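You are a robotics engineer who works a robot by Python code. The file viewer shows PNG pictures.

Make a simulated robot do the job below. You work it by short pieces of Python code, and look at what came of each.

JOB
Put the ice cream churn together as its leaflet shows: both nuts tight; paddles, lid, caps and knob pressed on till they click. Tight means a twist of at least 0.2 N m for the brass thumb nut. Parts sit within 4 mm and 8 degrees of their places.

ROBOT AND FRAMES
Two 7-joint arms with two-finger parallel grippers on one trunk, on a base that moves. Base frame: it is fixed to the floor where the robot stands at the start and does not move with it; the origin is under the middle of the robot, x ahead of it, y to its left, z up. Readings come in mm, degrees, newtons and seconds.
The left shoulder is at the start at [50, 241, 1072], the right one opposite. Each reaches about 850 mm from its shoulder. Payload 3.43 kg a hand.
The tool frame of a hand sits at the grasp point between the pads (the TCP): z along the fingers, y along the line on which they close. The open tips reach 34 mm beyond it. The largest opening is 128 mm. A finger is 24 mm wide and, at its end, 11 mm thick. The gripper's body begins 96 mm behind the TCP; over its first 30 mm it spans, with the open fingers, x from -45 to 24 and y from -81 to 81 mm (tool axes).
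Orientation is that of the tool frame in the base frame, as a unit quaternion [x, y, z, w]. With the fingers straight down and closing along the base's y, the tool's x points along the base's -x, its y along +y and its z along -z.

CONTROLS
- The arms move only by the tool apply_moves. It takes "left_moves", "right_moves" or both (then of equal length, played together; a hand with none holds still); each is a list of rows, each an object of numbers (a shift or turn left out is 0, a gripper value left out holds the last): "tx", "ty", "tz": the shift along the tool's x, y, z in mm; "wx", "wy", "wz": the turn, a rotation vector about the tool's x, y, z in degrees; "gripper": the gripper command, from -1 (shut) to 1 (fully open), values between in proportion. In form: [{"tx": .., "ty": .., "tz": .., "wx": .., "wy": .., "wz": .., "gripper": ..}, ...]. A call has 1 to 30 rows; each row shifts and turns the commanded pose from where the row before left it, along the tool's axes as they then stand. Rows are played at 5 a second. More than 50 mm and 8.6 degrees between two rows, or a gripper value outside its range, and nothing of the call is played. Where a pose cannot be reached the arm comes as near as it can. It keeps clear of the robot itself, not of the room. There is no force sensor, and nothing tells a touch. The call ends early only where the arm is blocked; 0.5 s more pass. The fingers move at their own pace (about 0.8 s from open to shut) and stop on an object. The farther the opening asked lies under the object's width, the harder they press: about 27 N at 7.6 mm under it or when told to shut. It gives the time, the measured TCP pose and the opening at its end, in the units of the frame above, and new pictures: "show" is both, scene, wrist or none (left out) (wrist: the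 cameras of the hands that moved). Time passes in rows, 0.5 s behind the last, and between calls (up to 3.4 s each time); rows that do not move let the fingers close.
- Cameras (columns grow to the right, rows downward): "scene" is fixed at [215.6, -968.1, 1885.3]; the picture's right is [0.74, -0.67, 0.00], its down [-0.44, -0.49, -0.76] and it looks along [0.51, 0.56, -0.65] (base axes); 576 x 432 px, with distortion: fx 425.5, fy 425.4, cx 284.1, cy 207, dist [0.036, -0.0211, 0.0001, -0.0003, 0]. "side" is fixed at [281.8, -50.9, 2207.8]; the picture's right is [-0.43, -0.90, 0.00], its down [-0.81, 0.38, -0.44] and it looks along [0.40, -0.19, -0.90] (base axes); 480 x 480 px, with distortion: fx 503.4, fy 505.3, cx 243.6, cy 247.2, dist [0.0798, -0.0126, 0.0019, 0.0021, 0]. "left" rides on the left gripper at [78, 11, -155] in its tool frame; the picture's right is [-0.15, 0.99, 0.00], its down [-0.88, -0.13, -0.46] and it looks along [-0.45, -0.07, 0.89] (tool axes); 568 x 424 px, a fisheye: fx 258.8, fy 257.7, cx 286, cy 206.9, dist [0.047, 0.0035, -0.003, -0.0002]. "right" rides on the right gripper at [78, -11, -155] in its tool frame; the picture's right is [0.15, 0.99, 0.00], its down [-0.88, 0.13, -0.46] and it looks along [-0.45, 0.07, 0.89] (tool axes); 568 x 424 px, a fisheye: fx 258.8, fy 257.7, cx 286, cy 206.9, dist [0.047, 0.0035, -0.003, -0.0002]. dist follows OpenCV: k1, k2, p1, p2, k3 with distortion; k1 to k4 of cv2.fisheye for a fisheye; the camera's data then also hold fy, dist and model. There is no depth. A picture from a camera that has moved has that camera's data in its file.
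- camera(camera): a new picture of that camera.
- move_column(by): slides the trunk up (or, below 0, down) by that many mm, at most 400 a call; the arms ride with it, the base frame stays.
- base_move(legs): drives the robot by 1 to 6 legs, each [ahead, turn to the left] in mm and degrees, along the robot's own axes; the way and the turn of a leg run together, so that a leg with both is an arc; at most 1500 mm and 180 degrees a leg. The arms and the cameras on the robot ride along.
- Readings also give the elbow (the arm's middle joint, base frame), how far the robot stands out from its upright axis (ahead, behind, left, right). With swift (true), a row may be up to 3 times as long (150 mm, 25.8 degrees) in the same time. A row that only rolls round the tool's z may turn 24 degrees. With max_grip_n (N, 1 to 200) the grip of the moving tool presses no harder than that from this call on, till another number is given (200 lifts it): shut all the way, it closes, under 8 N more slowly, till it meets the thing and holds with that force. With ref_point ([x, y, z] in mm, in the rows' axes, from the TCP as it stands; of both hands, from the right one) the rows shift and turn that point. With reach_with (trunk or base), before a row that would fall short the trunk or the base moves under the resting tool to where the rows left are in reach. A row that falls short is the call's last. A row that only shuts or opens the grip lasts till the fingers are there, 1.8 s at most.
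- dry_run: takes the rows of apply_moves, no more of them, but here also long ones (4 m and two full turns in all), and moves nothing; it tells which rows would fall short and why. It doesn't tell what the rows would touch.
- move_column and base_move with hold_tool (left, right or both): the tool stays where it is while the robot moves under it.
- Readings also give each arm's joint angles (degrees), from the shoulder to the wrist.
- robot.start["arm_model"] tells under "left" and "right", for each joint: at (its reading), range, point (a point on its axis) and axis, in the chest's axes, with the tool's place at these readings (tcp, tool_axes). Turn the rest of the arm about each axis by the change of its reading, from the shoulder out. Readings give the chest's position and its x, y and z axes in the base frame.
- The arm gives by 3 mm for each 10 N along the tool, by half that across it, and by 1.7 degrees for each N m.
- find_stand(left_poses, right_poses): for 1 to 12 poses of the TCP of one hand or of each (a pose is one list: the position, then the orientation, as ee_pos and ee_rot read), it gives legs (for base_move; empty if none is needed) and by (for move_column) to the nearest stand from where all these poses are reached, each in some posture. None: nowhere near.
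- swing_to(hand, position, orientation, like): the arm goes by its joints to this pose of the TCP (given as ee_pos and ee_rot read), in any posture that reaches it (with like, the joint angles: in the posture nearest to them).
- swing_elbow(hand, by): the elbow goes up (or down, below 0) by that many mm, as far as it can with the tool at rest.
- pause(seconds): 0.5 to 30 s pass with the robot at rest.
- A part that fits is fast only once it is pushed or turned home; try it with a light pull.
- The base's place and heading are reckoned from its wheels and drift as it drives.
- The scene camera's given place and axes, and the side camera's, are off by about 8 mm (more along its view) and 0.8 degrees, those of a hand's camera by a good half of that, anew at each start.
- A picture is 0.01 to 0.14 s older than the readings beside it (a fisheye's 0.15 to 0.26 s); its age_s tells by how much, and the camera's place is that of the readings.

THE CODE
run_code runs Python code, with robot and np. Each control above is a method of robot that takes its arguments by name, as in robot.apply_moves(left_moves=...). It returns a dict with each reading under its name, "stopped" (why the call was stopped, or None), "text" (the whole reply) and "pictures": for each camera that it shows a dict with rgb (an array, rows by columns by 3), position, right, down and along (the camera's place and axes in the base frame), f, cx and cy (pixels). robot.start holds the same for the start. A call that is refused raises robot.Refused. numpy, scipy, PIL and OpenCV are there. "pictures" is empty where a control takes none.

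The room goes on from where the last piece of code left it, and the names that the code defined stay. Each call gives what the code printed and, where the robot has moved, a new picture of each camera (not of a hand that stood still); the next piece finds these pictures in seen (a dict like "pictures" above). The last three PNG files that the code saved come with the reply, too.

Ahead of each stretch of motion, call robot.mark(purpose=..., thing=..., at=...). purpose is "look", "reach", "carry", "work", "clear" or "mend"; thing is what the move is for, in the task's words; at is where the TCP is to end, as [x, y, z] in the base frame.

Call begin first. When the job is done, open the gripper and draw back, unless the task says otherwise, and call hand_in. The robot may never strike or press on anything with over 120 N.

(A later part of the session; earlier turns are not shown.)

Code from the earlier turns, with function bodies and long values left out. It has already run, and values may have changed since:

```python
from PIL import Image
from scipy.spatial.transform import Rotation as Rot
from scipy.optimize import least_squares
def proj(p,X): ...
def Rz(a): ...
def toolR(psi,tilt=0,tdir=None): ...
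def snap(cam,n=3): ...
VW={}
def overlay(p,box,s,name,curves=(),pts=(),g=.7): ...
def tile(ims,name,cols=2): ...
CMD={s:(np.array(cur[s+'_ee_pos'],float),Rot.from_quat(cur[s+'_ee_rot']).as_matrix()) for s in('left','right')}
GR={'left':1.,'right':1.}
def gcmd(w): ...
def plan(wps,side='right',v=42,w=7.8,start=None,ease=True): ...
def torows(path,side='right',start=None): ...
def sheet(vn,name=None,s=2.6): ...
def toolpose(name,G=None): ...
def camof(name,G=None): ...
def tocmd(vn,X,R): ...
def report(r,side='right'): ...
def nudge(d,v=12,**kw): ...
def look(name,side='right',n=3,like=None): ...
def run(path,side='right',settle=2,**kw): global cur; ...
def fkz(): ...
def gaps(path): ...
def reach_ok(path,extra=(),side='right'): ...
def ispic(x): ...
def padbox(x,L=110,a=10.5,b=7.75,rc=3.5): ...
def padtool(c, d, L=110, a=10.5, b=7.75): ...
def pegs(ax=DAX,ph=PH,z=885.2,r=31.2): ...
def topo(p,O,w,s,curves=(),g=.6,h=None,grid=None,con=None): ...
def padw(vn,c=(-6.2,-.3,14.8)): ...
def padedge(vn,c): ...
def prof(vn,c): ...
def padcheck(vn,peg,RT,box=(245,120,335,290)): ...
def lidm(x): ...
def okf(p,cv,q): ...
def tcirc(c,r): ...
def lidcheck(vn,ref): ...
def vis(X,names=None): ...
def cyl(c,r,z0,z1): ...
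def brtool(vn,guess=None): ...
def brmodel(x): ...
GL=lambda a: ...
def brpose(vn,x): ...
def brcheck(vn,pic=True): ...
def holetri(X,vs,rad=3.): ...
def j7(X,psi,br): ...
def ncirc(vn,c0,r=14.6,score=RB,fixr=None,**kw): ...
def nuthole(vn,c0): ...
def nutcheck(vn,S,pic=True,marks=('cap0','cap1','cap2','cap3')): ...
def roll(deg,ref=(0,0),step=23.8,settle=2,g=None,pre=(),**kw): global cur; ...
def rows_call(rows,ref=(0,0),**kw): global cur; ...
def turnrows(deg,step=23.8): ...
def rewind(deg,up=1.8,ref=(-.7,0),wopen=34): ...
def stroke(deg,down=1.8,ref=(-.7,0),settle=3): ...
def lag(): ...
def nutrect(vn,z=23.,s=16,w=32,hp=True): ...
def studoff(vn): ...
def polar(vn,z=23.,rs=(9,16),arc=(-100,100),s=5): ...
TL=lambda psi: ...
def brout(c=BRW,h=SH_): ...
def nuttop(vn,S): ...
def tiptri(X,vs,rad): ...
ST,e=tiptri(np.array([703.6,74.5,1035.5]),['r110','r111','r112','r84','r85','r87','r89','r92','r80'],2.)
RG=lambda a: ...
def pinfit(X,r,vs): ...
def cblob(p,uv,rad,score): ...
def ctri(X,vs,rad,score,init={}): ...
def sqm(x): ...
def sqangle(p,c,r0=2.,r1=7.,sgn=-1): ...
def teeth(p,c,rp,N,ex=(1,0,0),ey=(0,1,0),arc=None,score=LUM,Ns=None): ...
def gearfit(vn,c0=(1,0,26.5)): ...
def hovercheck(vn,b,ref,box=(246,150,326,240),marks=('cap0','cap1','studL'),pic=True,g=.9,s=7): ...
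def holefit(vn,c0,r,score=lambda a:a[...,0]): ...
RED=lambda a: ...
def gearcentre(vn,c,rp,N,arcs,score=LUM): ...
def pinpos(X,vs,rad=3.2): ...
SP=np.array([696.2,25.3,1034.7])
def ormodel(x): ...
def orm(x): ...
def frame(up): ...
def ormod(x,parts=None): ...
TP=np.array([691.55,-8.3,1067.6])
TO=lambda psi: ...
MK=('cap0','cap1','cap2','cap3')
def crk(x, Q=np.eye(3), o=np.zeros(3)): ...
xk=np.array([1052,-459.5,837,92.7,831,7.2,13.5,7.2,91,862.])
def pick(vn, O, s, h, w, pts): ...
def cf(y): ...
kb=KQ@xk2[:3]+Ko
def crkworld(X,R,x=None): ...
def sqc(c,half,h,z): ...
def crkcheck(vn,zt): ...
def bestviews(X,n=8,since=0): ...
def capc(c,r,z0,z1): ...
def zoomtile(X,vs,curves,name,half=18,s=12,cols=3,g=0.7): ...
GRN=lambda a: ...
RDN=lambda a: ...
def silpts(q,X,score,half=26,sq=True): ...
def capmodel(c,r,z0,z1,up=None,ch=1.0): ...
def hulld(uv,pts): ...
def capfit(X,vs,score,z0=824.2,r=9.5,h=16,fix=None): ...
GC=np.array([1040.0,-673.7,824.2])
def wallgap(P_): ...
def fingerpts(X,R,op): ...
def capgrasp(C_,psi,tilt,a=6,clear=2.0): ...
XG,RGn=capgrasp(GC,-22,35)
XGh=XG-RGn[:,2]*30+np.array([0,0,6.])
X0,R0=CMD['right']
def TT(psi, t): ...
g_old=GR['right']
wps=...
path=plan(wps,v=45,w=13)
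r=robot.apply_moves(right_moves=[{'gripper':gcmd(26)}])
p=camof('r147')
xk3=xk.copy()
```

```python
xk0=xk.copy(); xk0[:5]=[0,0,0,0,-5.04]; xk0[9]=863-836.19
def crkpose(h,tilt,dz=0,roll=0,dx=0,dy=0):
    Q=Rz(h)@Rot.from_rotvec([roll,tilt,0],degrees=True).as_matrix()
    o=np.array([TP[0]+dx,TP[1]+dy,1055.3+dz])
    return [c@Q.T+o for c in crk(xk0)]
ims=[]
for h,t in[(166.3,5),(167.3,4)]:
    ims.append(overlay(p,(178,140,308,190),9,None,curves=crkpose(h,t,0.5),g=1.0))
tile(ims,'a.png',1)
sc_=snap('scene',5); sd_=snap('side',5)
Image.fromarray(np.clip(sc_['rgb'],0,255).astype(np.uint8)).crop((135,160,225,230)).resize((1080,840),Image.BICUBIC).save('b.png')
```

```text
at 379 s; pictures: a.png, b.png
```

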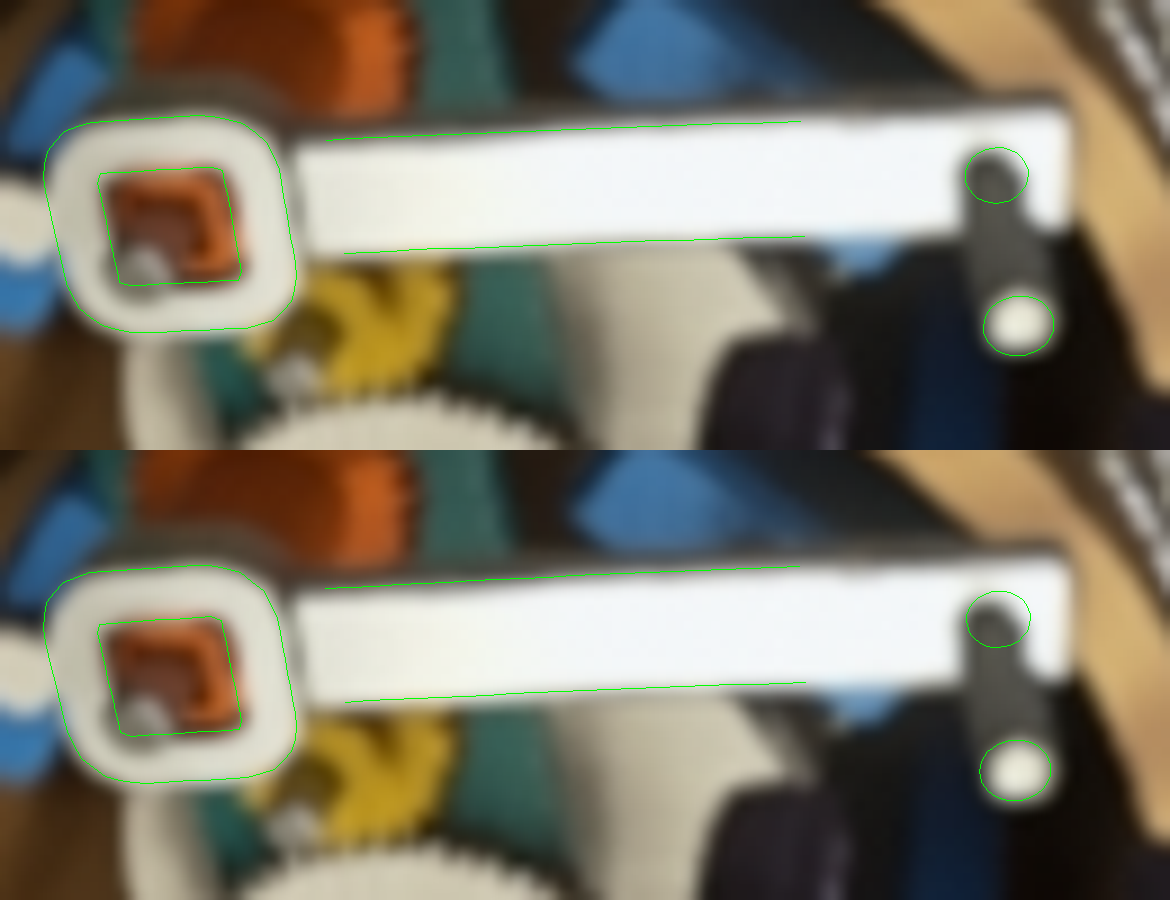

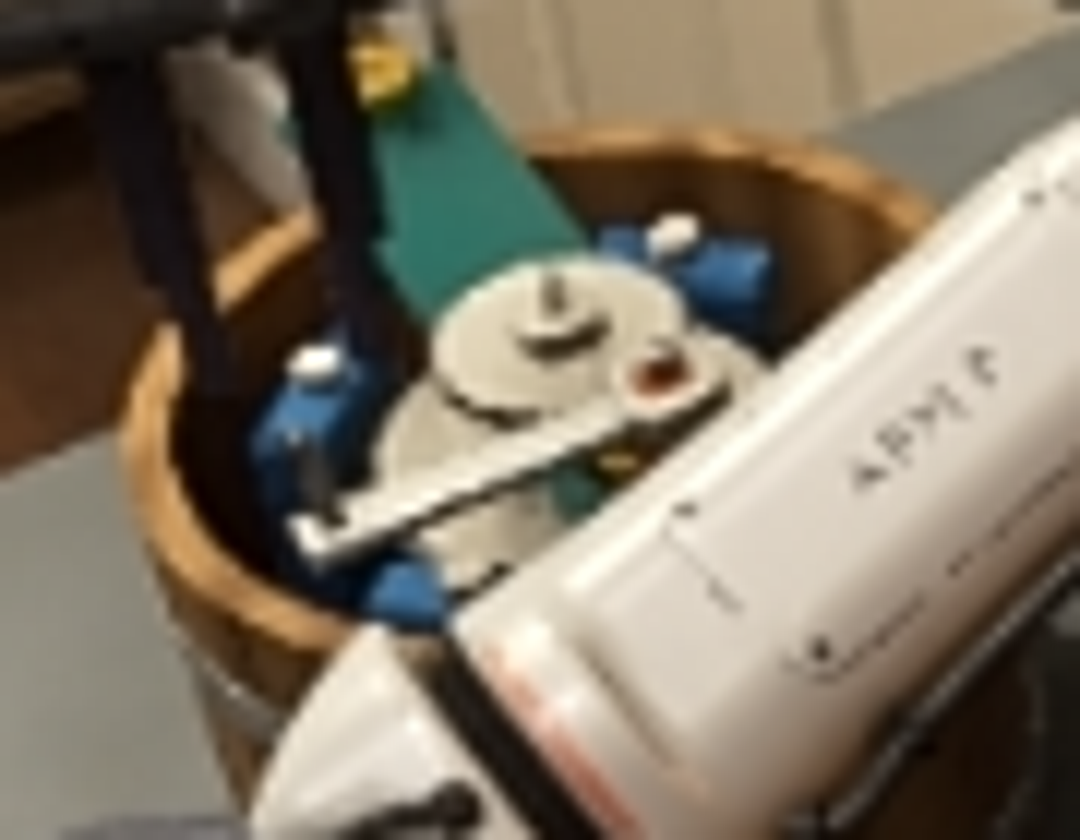

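```python
wps=[(np.array([632,-27,1136.]),TT(228,-9),27),(np.array([702,-112,1103.]),TT(185,-6),28),(np.array([783,-222,1015.]),TT(135,-2),30),(np.array([855,-362,948.]),TT(80,3),30),(np.array([920,-530,920.]),TT(20,16),30),(XGh,RGn,30)]
path=plan(wps,v=42,w=12)
print(len(path)); gaps(path); ok=reach_ok(path,extra=[(XG,RGn)])
if ok:
    robot.mark(purpose='reach',thing='green cap',at=[float(v) for v in XGh])
    run(path,swift=True,settle=3)
    look('r148')
    p=camof('r148'); X,R=toolpose('r148'); print(X-XGh,fkz())
    overlay(p,(220,110,350,240),7,'a.png',curves=capc(GC,9,824.2,838.2),g=0.7)
```

```text
25
rows 25 shelf/wall gaps: hand 52 wrist 27
every row is in reach
t 384.5 stop None pos [1006.3 -659.9  890. ] err [-2.95  1.38 -1.92] fkerr [-1.81  0.99 -1.36] rerr [-0.05  0.28  0.09] open 28.9 q [132.0, 118.7, -110.0, 54.2, -121.6, 58.7, 9.8] elbow [595.0, -525.4, 1076.7] chestz 1171.7
[-2.28  1.3  -1.25] -1.3607038323132201
at 385 s; pictures: scene, right, side, a.png
```

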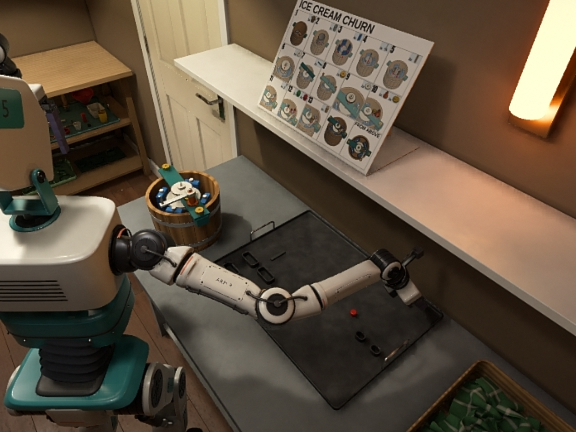

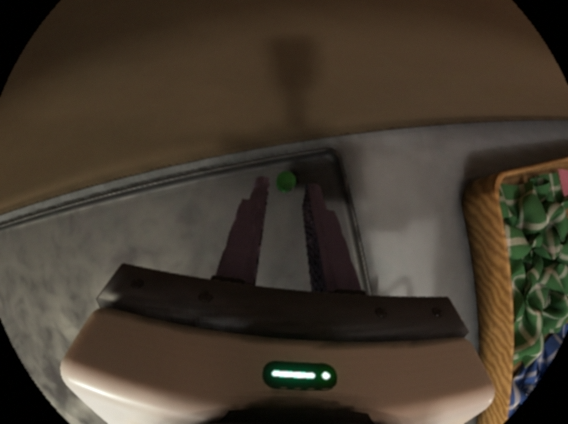

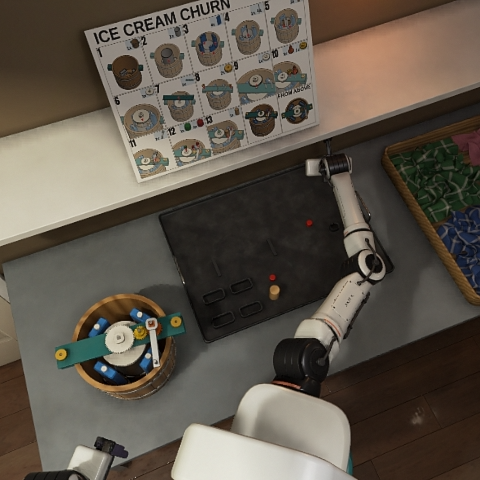

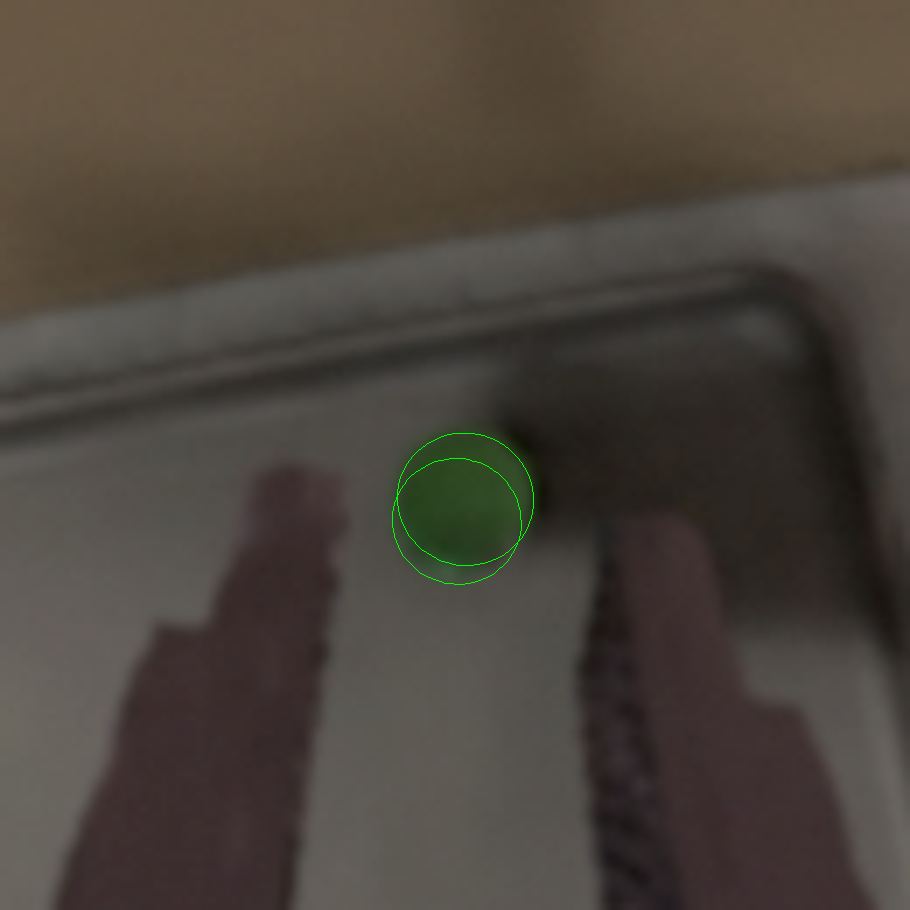

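```python
def capfit1(q,X,score,z0=824.2,r=8.7,h=14.2,half=20,thr=10):
    ps=silpts(q,X,score,half=half)
    s=least_squares(lambda x:hulld(proj(q,capmodel(x[:2],x[2],z0,z0+h)),ps),np.r_[X[:2],r],loss='soft_l1',f_scale=0.4)
    print(np.round(s.x,2),len(ps),np.round(np.median(np.abs(s.fun)),2)); return s.x,ps
x,ps=capfit1(p,GC+np.array([0,0,8]),GRN)
GC2=np.array([x[0],x[1],824.2])
XG,RGn=capgrasp(GC2,-22,35,a=6,clear=2.2)
Xc,Rc=tocmd('r148',XG,RGn)
X0,R0=CMD['right']
path=plan([(Xc+np.array([-2,1,11.]),Rc,29),(Xc,Rc,28)],v=13)
print(len(path),Xc); gaps(path); ok=reach_ok(path)
if ok and np.linalg.norm(GC2-GC)<3:
    run(path)
    look('r149')
    p=camof('r149'); X,R=toolpose('r149'); print(X-XG,fkz())
    overlay(p,(235,140,335,240),9,'a.png',curves=capc(GC2,9,824.2,838.2),g=0.6)
```

```text
[1040.87 -673.9     8.9 ] 60 0.22
4 [1028.36 -669.22  862.8 ]
rows 4 shelf/wall gaps: hand 33 wrist 124
every row is in reach
t 385.8 stop None pos [1025.2 -670.   861.9] err [-3.16 -0.78 -0.9 ] fkerr [-1.66  0.45 -1.89] rerr [-0.1   0.44 -0.11] open 28.9 q [140.2, 113.4, -121.8, 40.4, -116.3, 51.7, 4.7] elbow [622.4, -505.8, 1083.8] chestz 1171.7
[-0.1  -0.93 -0.17] -1.890298494925446
at 386 s; pictures: scene, right, side, a.png
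```

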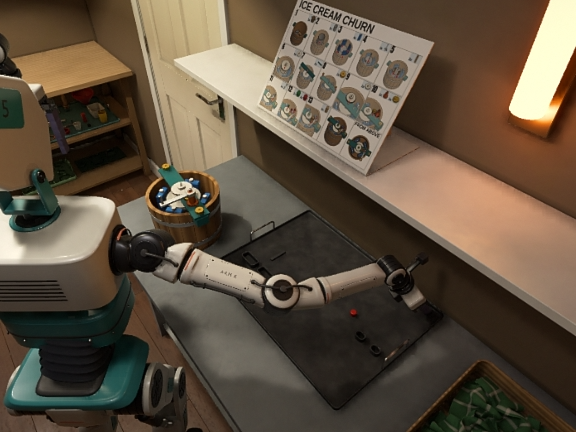

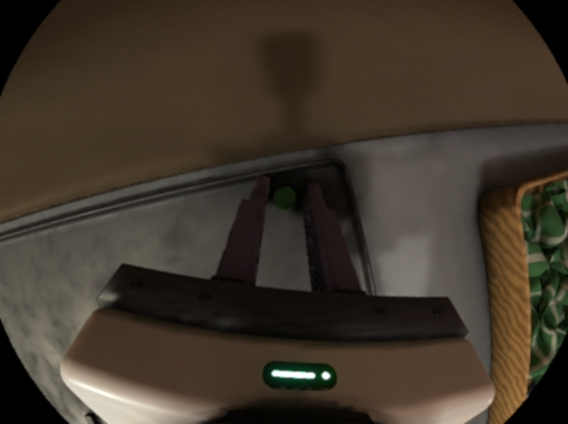

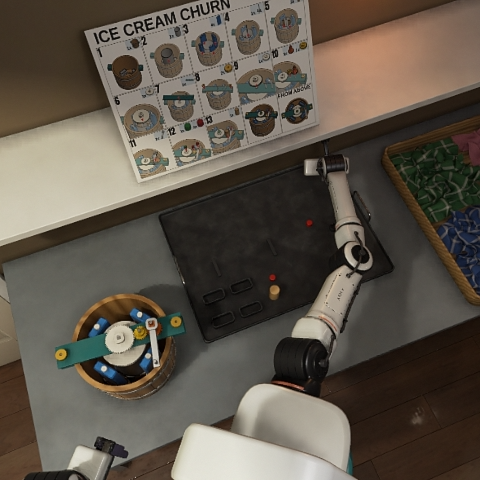

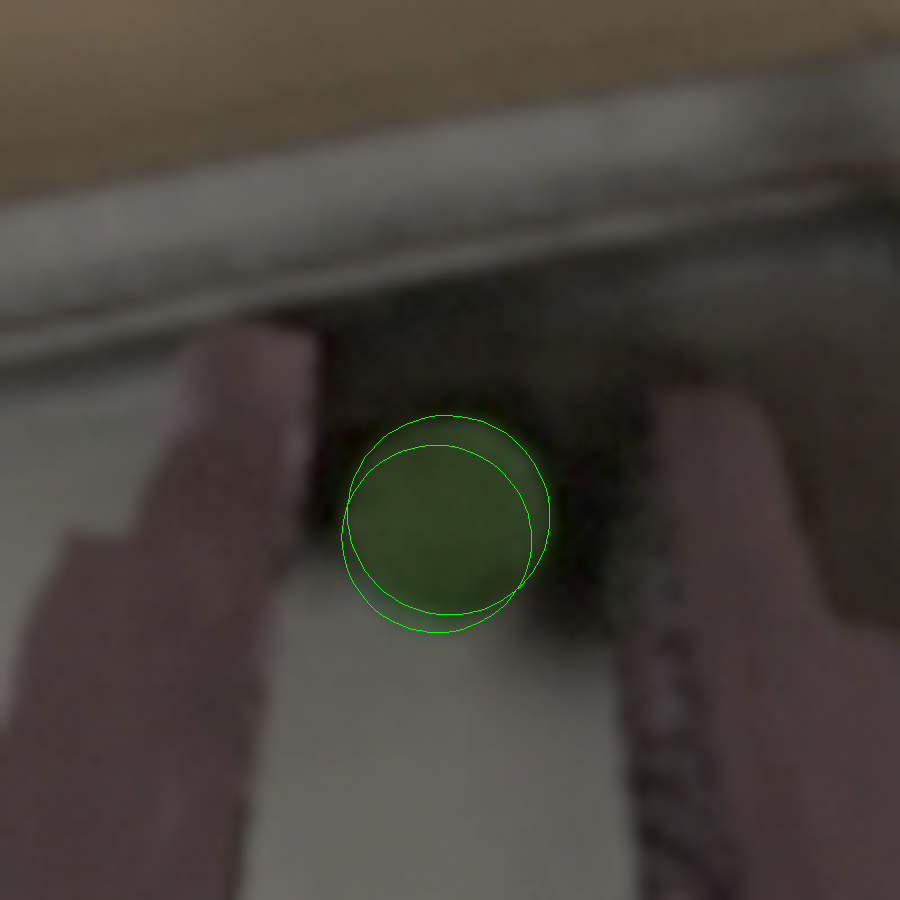

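```python
r=robot.apply_moves(right_moves=[{'gripper':-1}]); GR['right']=-1; report(r)
look('r150',n=5)
p=camof('r150'); X,R=toolpose('r150'); print(X-XG,fkz())
x,ps=capfit1(p,GC2+np.array([0,0,8]),GRN)
print('cap bottom in tool',R.T@(np.array([x[0],x[1],824.2])-X))
overlay(p,(255,165,315,225),15,'a.png',curves=capc(x,9,824.2,838.2),pts=ps,g=0.6)
```

```text
t 386.6 stop None pos [1025.2 -670.   862. ] err [-3.16 -0.78 -0.8 ] fkerr [-1.76  0.14 -1.87] rerr [-0.1   0.44 -0.11] open 17.0 q [140.2, 113.4, -121.8, 40.4, -116.4, 51.7, 4.7] elbow [622.4, -505.8, 1083.8] chestz 1171.7
[-0.1  -0.93 -0.17] -1.890298494925446
[1041.13 -674.57    7.5 ] 52 0.85
cap bottom in tool [-7.98 -0.58 39.75]
at 387 s; pictures: scene, right, side, a.png
```

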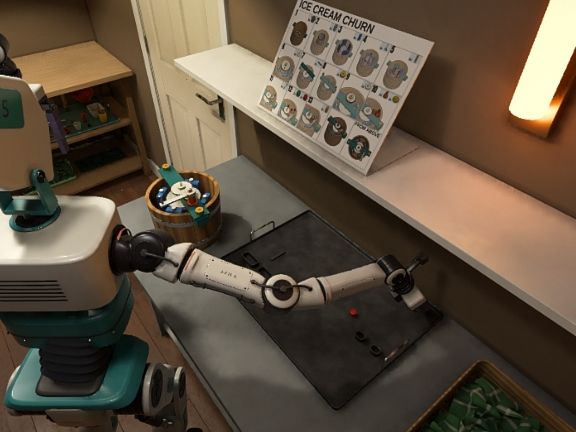

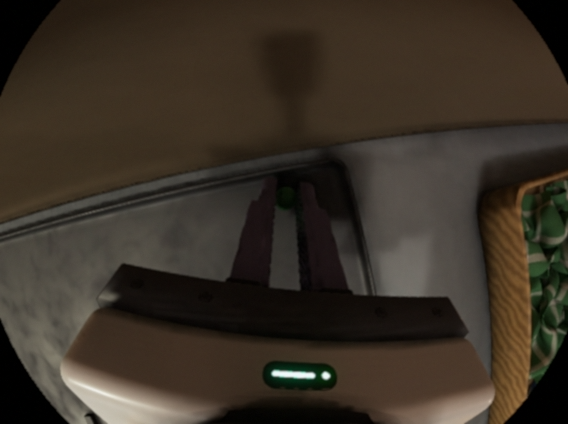

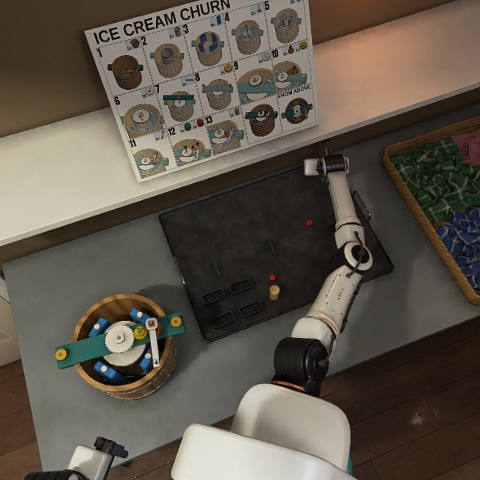

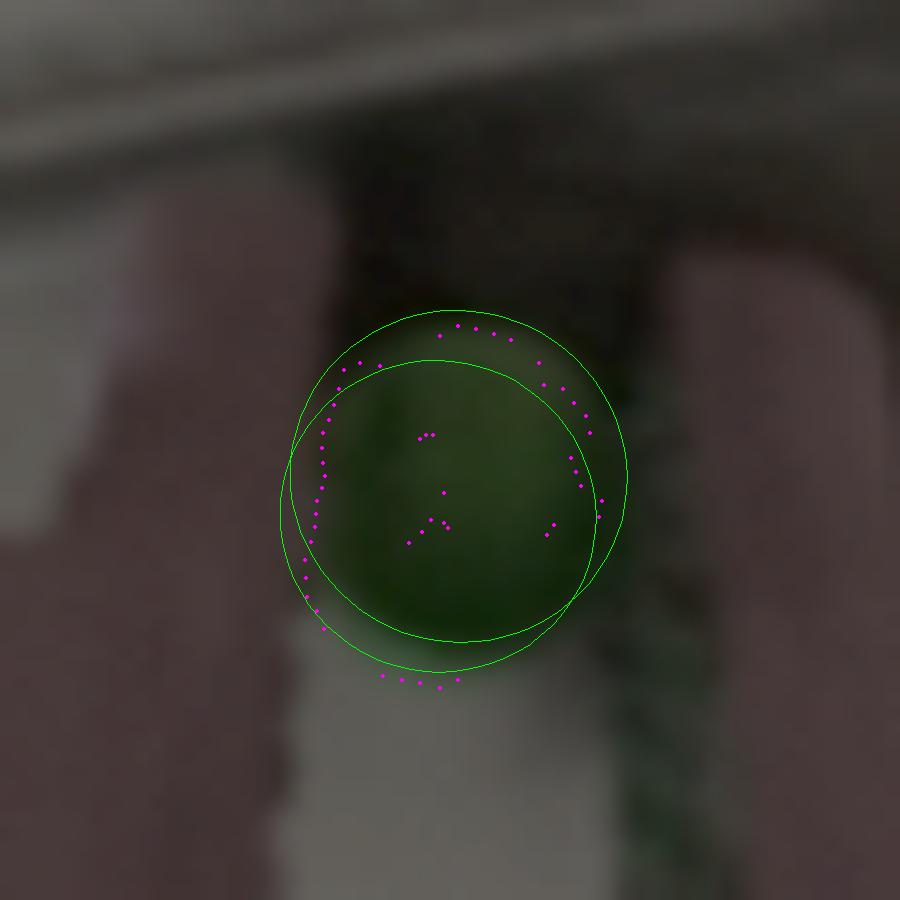

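```python
X150,R150=toolpose('r150')
gcb=R150.T@(np.array([x[0],x[1],824.2])-X150); gcb[1]=0; gup=R150.T@np.array([0,0,1.])
print(ST,SP,TP)
STp=np.array([703.5,75.4,1035.])
for t in bestviews(STp,24): print('  ',round(t[0]),t[1:])
```

```text
[ 703.64   75.42 1034.92] [ 696.2   25.3 1034.7] [ 691.55   -8.3  1067.6 ]
   97 ('r13', array([295., 250.]), 73, -87)
   101 ('r12', array([291., 249.]), 73, -92)
   110 ('r51', array([293., 242.]), 54, -86)
   111 ('r49', array([294., 241.]), 55, -85)
   111 ('r48', array([294., 241.]), 55, -85)
   114 ('r50', array([292., 233.]), 56, -86)
   121 ('r26', array([295., 145.]), 60, 133)
   127 ('r11', array([296., 232.]), 76, -85)
   136 ('r25', array([300., 126.]), 64, 136)
   137 ('r47', array([292., 207.]), 62, -85)
   142 ('r24', array([301., 121.]), 66, 136)
   143 ('r39', array([289., 253.]), 52, -128)
   151 ('r46', array([291., 193.]), 65, -85)
   152 ('r29', array([303., 105.]), 83, -98)
   162 ('r68', array([286., 229.]), 58, -89)
   163 ('r71', array([286., 229.]), 58, -89)
   163 ('r69', array([285., 229.]), 58, -89)
   163 ('r67', array([285., 228.]), 58, -89)
   167 ('r70', array([286., 226.]), 58, -89)
   171 ('r66', array([287., 217.]), 60, -89)
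   179 ('r129', array([303., 140.]), 77, -69)
   179 ('r94', array([382.,  34.]), 68, -133)
   179 ('r130', array([304., 143.]), 76, -69)
   181 ('r93', array([394.,  43.]), 66, -135)
at 387 s; pictures: none, as the robot has not moved
```

```python
for vn in ['r%d'%i for i in range(120,148)]:
    if vn in VW:
        q=camof(vn); print(vn,np.round(np.ravel(proj(q,STp))),round(np.linalg.norm(STp-np.array(q['position']))),end=' | ')
cvs=[tcirc(STp,3.0),tcirc(np.array([STp[0],STp[1],1023.5]),3.0)]
zoomtile(STp,['r129','r132','r135','r138','r143','r147'],cvs,'a.png',half=18,s=12,g=1.6)
zoomtile(STp,['r129','r132','r135','r138','r143','r147'],[],'b.png',half=18,s=12,g=1.6)
```

```text
r120 [287. 203.] 194 | r121 [286. 203.] 195 | r122 [-134.  -59.] 338 | r123 [-144.  -56.] 338 | r124 [-144.  -56.] 338 | r125 [301. 131.] 212 | r126 [300. 132.] 205 | r127 [301. 134.] 200 | r128 [302. 138.] 184 | r129 [303. 140.] 179 | r130 [304. 143.] 179 | r131 [752.  15.] 421 | r132 [767.  30.] 431 | r133 [767.  30.] 429 | r134 [358. 111.] 249 | r135 [360. 113.] 247 | r136 [363. 114.] 238 | r137 [379. 136.] 192 | r138 [381. 139.] 188 | r139 [382. 141.] 188 | r140 [762.  54.] 496 | r141 [773.  66.] 499 | r142 [773.  66.] 499 | r143 [220. 219.] 324 | r144 [216. 230.] 306 | r145 [215. 235.] 301 | r146 [213. 239.] 296 | r147 [221. 216.] 325 |
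at 387 s; pictures: a.png, b.png
```

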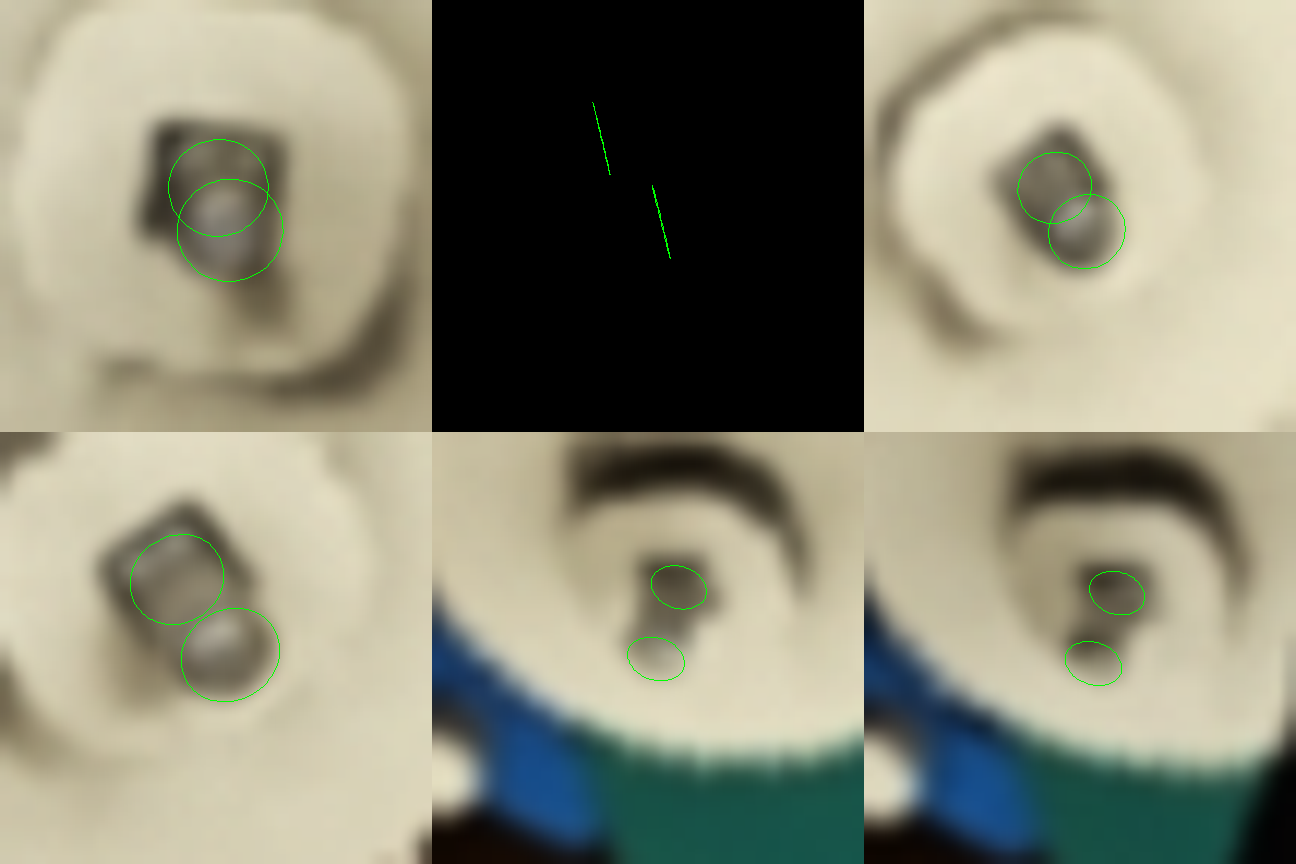

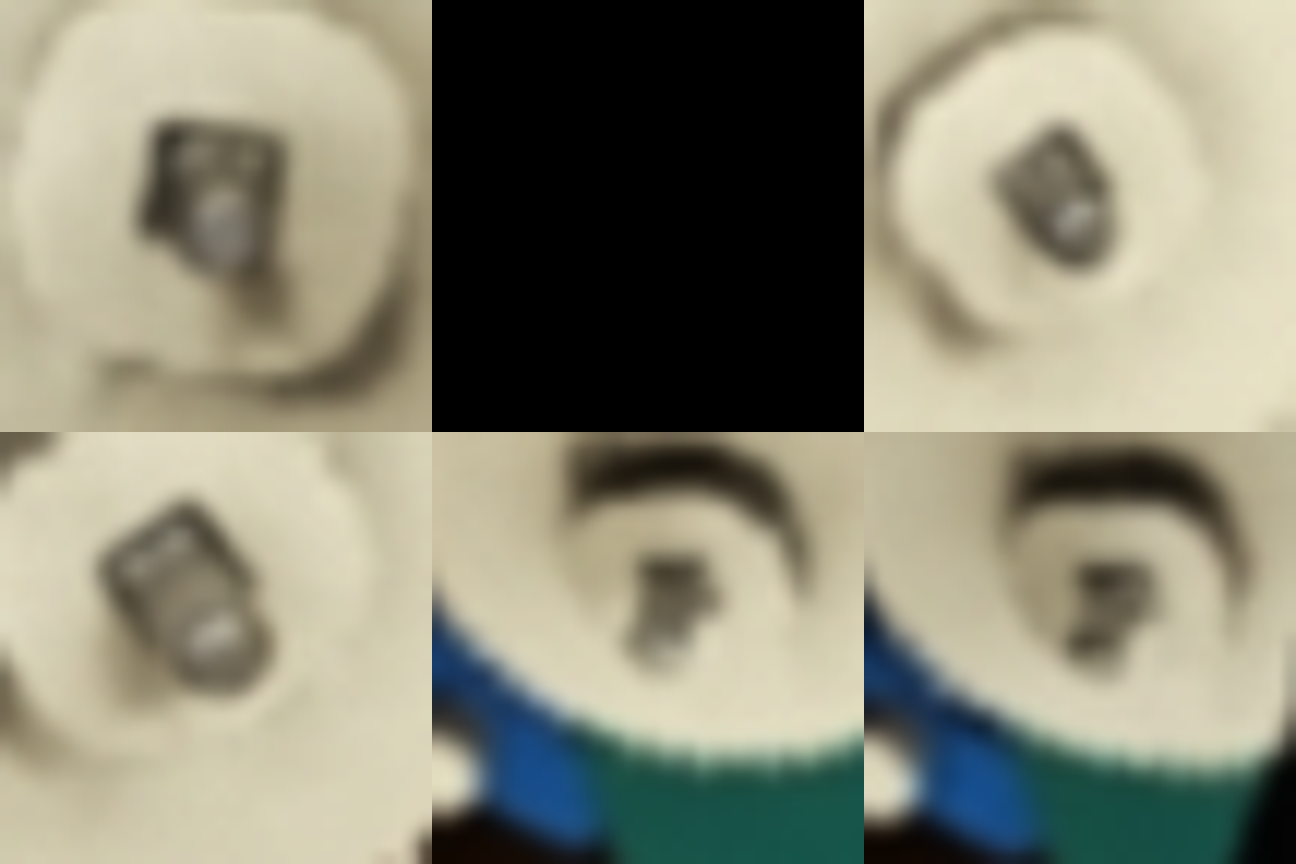

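```python
STp=np.array([703.6,75.5,1035.])
X0,R0=CMD['right']
RGt=Rz(22)@R150; Rcm=Rz(22)@R0
XGt=STp+np.array([0,0,12.])-RGt@gcb
wps=[(X0+np.array([-6,2,20.]),R0),(np.array([995,-590,915.]),Rz(2)@R0),(np.array([960,-430,950.]),Rz(7)@R0),(np.array([920,-260,1000.]),Rz(13)@R0),(np.array([850,-100,1060.]),Rz(18)@R0),(np.array([765,20,1098.]),Rz(21)@R0),(XGt+np.array([12,-6,10.]),Rcm),(XGt,Rcm)]
path=plan(wps,v=44)
print(len(path),XGt); gaps(path); ok=reach_ok(path,extra=[(XGt+np.array([2,0,-33.]),Rcm)])
for X,R,g in path:
    print(np.round(X),'cap',np.round(X+R@gcb),'wrist',np.round(X-236*R[:,2]),round(np.linalg.norm(X-236*R[:,2]-np.array([447,-268,1171]))))
```

```text
22 [ 687.42   75.7  1084.17]
rows 22 shelf/wall gaps: hand 27 wrist 66
every row is in reach
[1020. -666.  887.] cap [1036. -672.  849.] wrist [ 894. -615. 1079.] 573
[1006. -630.  904.] cap [1021. -636.  867.] wrist [ 879. -582. 1097.] 539
[ 995. -590.  915.] cap [1010. -596.  878.] wrist [ 867. -544. 1108.] 507
[ 985. -550.  925.] cap [1001. -555.  888.] wrist [ 856. -507. 1118.] 477
[ 976. -509.  934.] cap [ 992. -514.  896.] wrist [ 847. -468. 1126.] 449
[ 968. -468.  941.] cap [ 984. -473.  904.] wrist [ 838. -430. 1134.] 425
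[ 959. -427.  951.] cap [ 975. -432.  914.] wrist [ 828. -392. 1144.] 402
[ 951. -387.  961.] cap [ 967. -391.  924.] wrist [ 819. -355. 1154.] 382
[ 942. -347.  973.] cap [ 958. -350.  936.] wrist [ 809. -318. 1166.] 366
[ 933. -307.  985.] cap [ 949. -310.  948.] wrist [ 799. -282. 1178.] 353
[ 922. -268.  997.] cap [ 938. -270.  960.] wrist [ 788. -246. 1190.] 342
[ 910. -229. 1011.] cap [ 926. -231.  974.] wrist [ 775. -210. 1204.] 335
[ 895. -192. 1025.] cap [ 911. -194.  988.] wrist [ 760. -175. 1218.] 330
[ 878. -155. 1040.] cap [ 895. -157. 1002.] wrist [ 743. -141. 1232.] 328
[ 860. -119. 1053.] cap [ 877. -120. 1016.] wrist [ 725. -108. 1246.] 329
[ 841.  -83. 1066.] cap [ 857.  -84. 1029.] wrist [ 705.  -75. 1259.] 334
[ 819.  -49. 1080.] cap [ 836.  -50. 1043.] wrist [ 684.  -42. 1273.] 343
[ 796.  -16. 1092.] cap [ 812.  -16. 1055.] wrist [ 660.  -11. 1285.] 353
[ 768.   16. 1098.] cap [ 785.   16. 1061.] wrist [ 633.   19. 1291.] 362
[ 737.   45. 1097.] cap [ 753.   45. 1060.] wrist [ 601.   46. 1290.] 369
[ 701.   69. 1094.] cap [ 718.   69. 1057.] wrist [ 565.   69. 1287.] 375
[ 687.   76. 1084.] cap [ 704.   76. 1047.] wrist [ 552.   76. 1277.] 375
at 387 s; pictures: scene, side
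```

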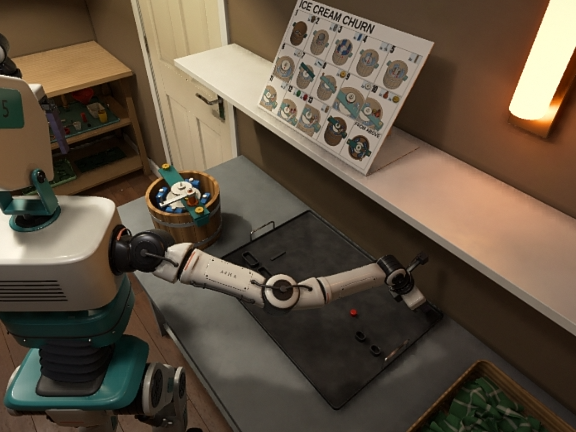

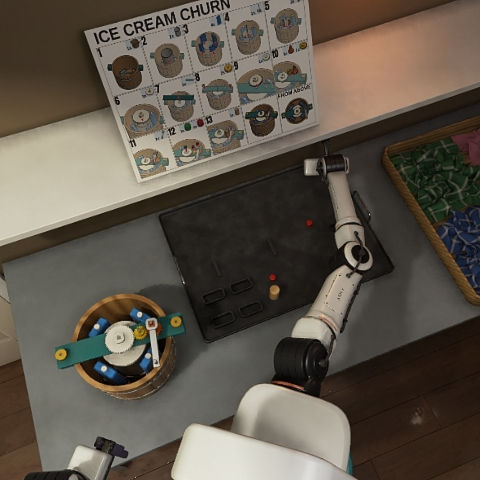

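```python
Xe=XGt+np.array([19,0,2.])
wps=[(X0+np.array([-6,2,20.]),R0),(np.array([995,-590,915.]),Rz(2)@R0),(np.array([960,-430,950.]),Rz(7)@R0),(np.array([920,-260,998.]),Rz(13)@R0),(np.array([850,-100,1056.]),Rz(18)@R0),(np.array([775,25,1094.]),Rz(21)@R0),(Xe,Rcm)]
path=plan(wps,v=44)
gaps(path); ok=reach_ok(path)
if ok:
    robot.mark(purpose='carry',thing='green cap',at=[float(v) for v in XGt])
    run(path,settle=3)
    d=hovercheck('r151',gcb,STp,marks=MK,pic=False)
    p=camof('r151'); X,R=toolpose('r151')
    def capcurves(X,R,b,up,r=9,h=14):
        Q=frame(up)
        a=np.linspace(0,2*np.pi,49)
        e1=np.cross(up,[0,1,0.]); e1/=np.linalg.norm(e1); e2=np.cross(up,e1)
        return [(b+z*up+r*(np.outer(np.cos(a),e1)+np.outer(np.sin(a),e2)))@R.T+X for z in(0,h)]
    overlay(p,(250,170,320,240),13,'a.png',curves=capcurves(X,R,gcb,gup)+cvs,g=1.0)
    sheet('r151','b.png')
```

```text
rows 21 shelf/wall gaps: hand 28 wrist 67
every row is in reach
t 391.5 stop None pos [ 703.3   73.4 1083.8] err [-3.12 -2.3  -2.37] fkerr [-1.88 -2.18 -1.27] rerr [ 0.28 -0.01 -0.29] open 17.0 q [124.7, 30.9, -109.5, 111.5, -92.2, 98.6, 122.3] elbow [706.4, -186.5, 1320.1] chestz 1170.4
r151 fkz -1.3 offset [15.66 -1.82 11.28] rot err [ 0.11  0.05 -0.27] n [-1.14 -0.12 -1.07 -0.02  0.02  0.02]
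at 392 s; pictures: scene, right, side, a.png, b.png
```

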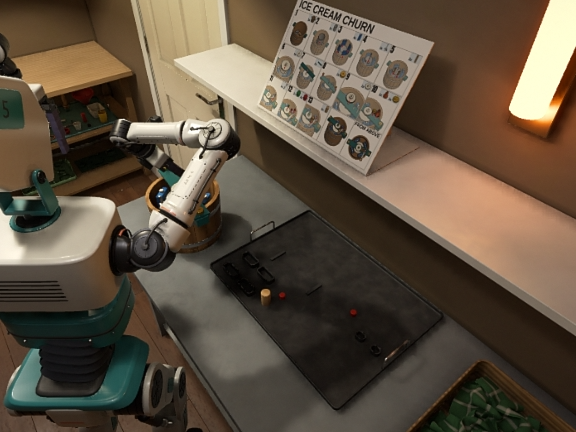

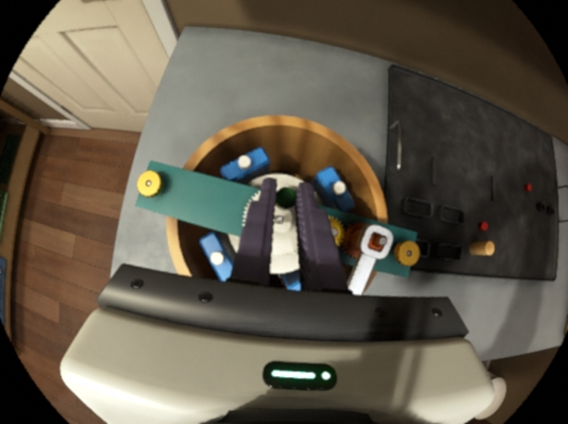

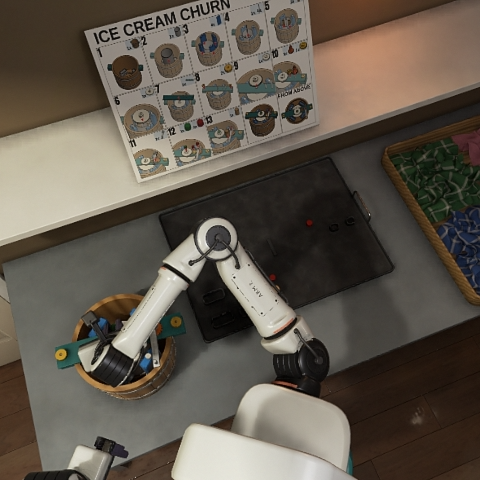

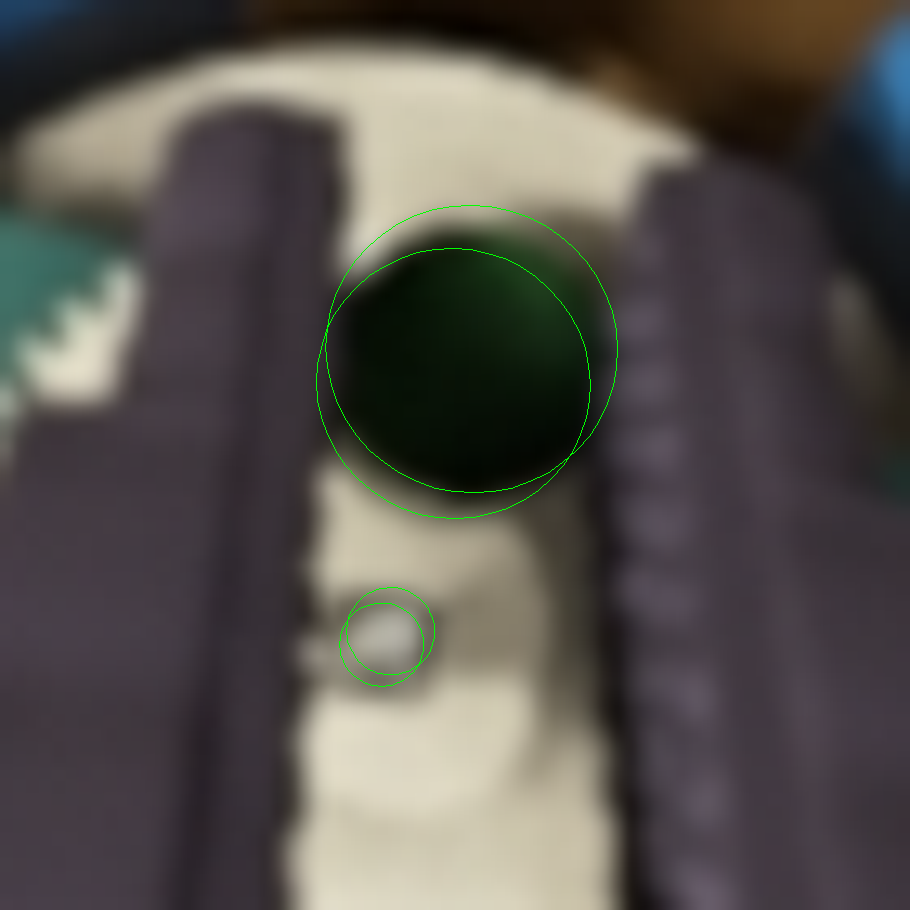

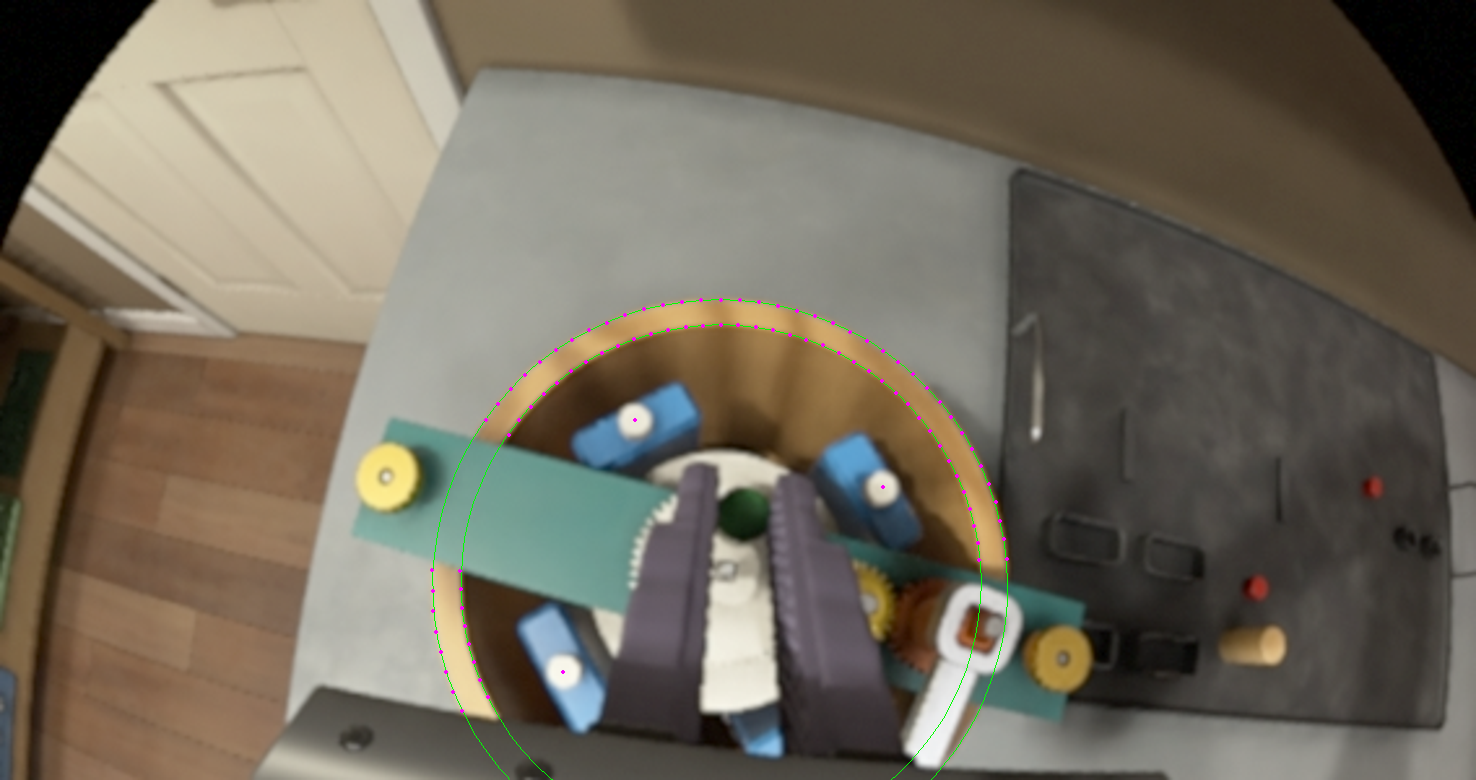

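```python
Xt_=STp+np.array([0,0,3.5])-RGt@gcb
Xc,Rc=tocmd('r151',Xt_,RGt)
X0,R0=CMD['right']
print(Xc-X0)
Xc[1]=X0[1]+0.6*(Xc[1]-X0[1])
run(plan([(np.r_[Xc[0]+1.5,Xc[1],X0[2]-2.5],Rc),(Xc,Rc)],v=8))
def capcheck(vn,b,up,ref,box=(250,165,320,235),extra=[],g=0.9):
    d=hovercheck(vn,b,ref,marks=MK,pic=False)
    p=camof(vn); X,R=toolpose(vn)
    overlay(p,box,13,'a.png',curves=capcurves(X,R,b,up)+[tcirc(ref,3.2)]+extra,g=g)
    print('up',np.round(R@up,3))
    return d
d=capcheck('r152',gcb,gup,STp)
```

```text
[-15.51   2.03  -7.71]
t 392.8 stop None pos [ 689.9   75.1 1078.4] err [-1.01 -1.82 -0.06] fkerr [-0.22 -1.26  0.35] rerr [ 0.13  0.13 -0.21] open 17.0 q [124.0, 29.3, -108.9, 112.3, -91.5, 98.8, 124.3] elbow [705.0, -181.2, 1321.3] chestz 1170.4
r152 fkz 0.3 offset [1.22 0.37 5.18] rot err [0.16 0.13 0.01] n [-1.29 -0.12 -1.02 -0.    0.04  0.06]
up [ 0. -0.  1.]
at 393 s; pictures: scene, right, side, a.png
```

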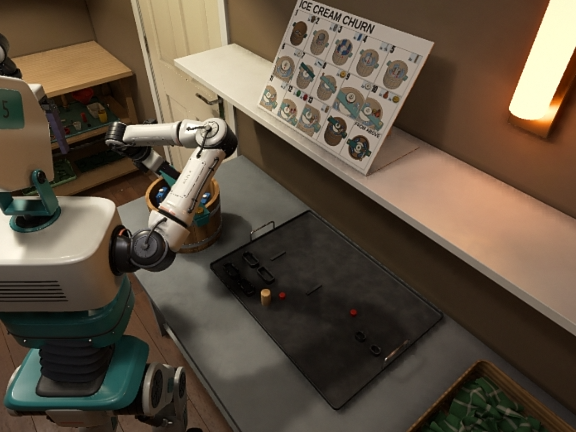

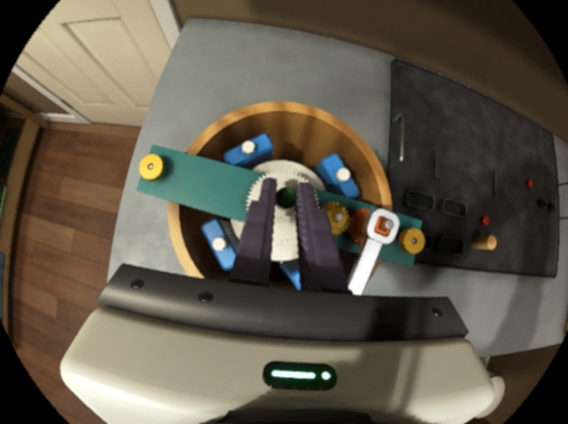

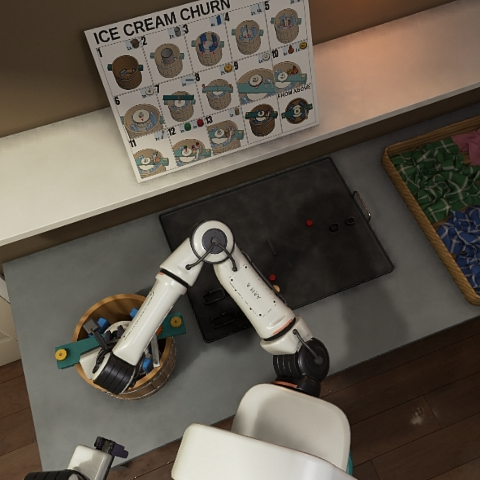

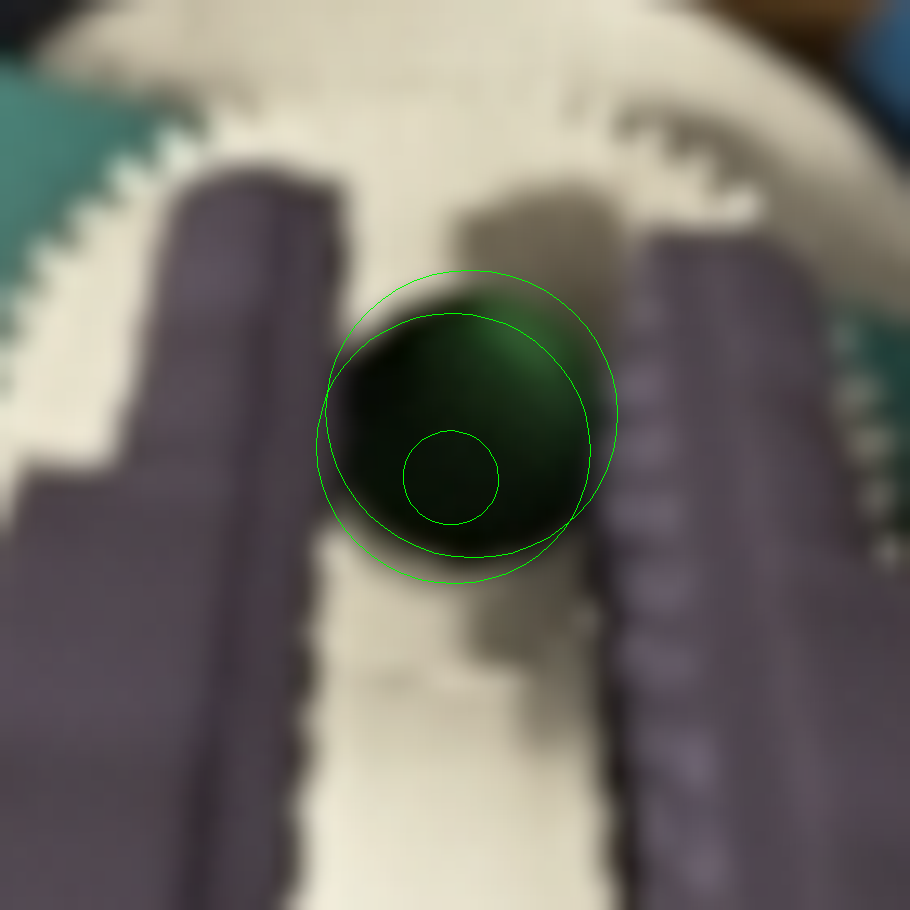

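```python
nudge([-0.9,-0.15,-3.3],v=3)
d=capcheck('r153',gcb,gup,STp)
```

```text
t 393.7 stop None pos [ 689.6   76.  1073.9] err [-0.41 -0.77 -1.26] fkerr [-0.4  -0.45 -0.44] rerr [ 0.1   0.13 -0.1 ] open 17.0 q [123.6, 29.1, -109.1, 112.5, -91.8, 98.5, 124.7] elbow [705.6, -176.7, 1320.0] chestz 1170.4
r153 fkz -0.4 offset [0.8  0.82 1.23] rot err [ 0.19  0.1  -0.02] n [-1.22  0.1  -1.09  0.01  0.05  0.07]
up [ 0. -0.  1.]
at 394 s; pictures: scene, right, side, a.png
```

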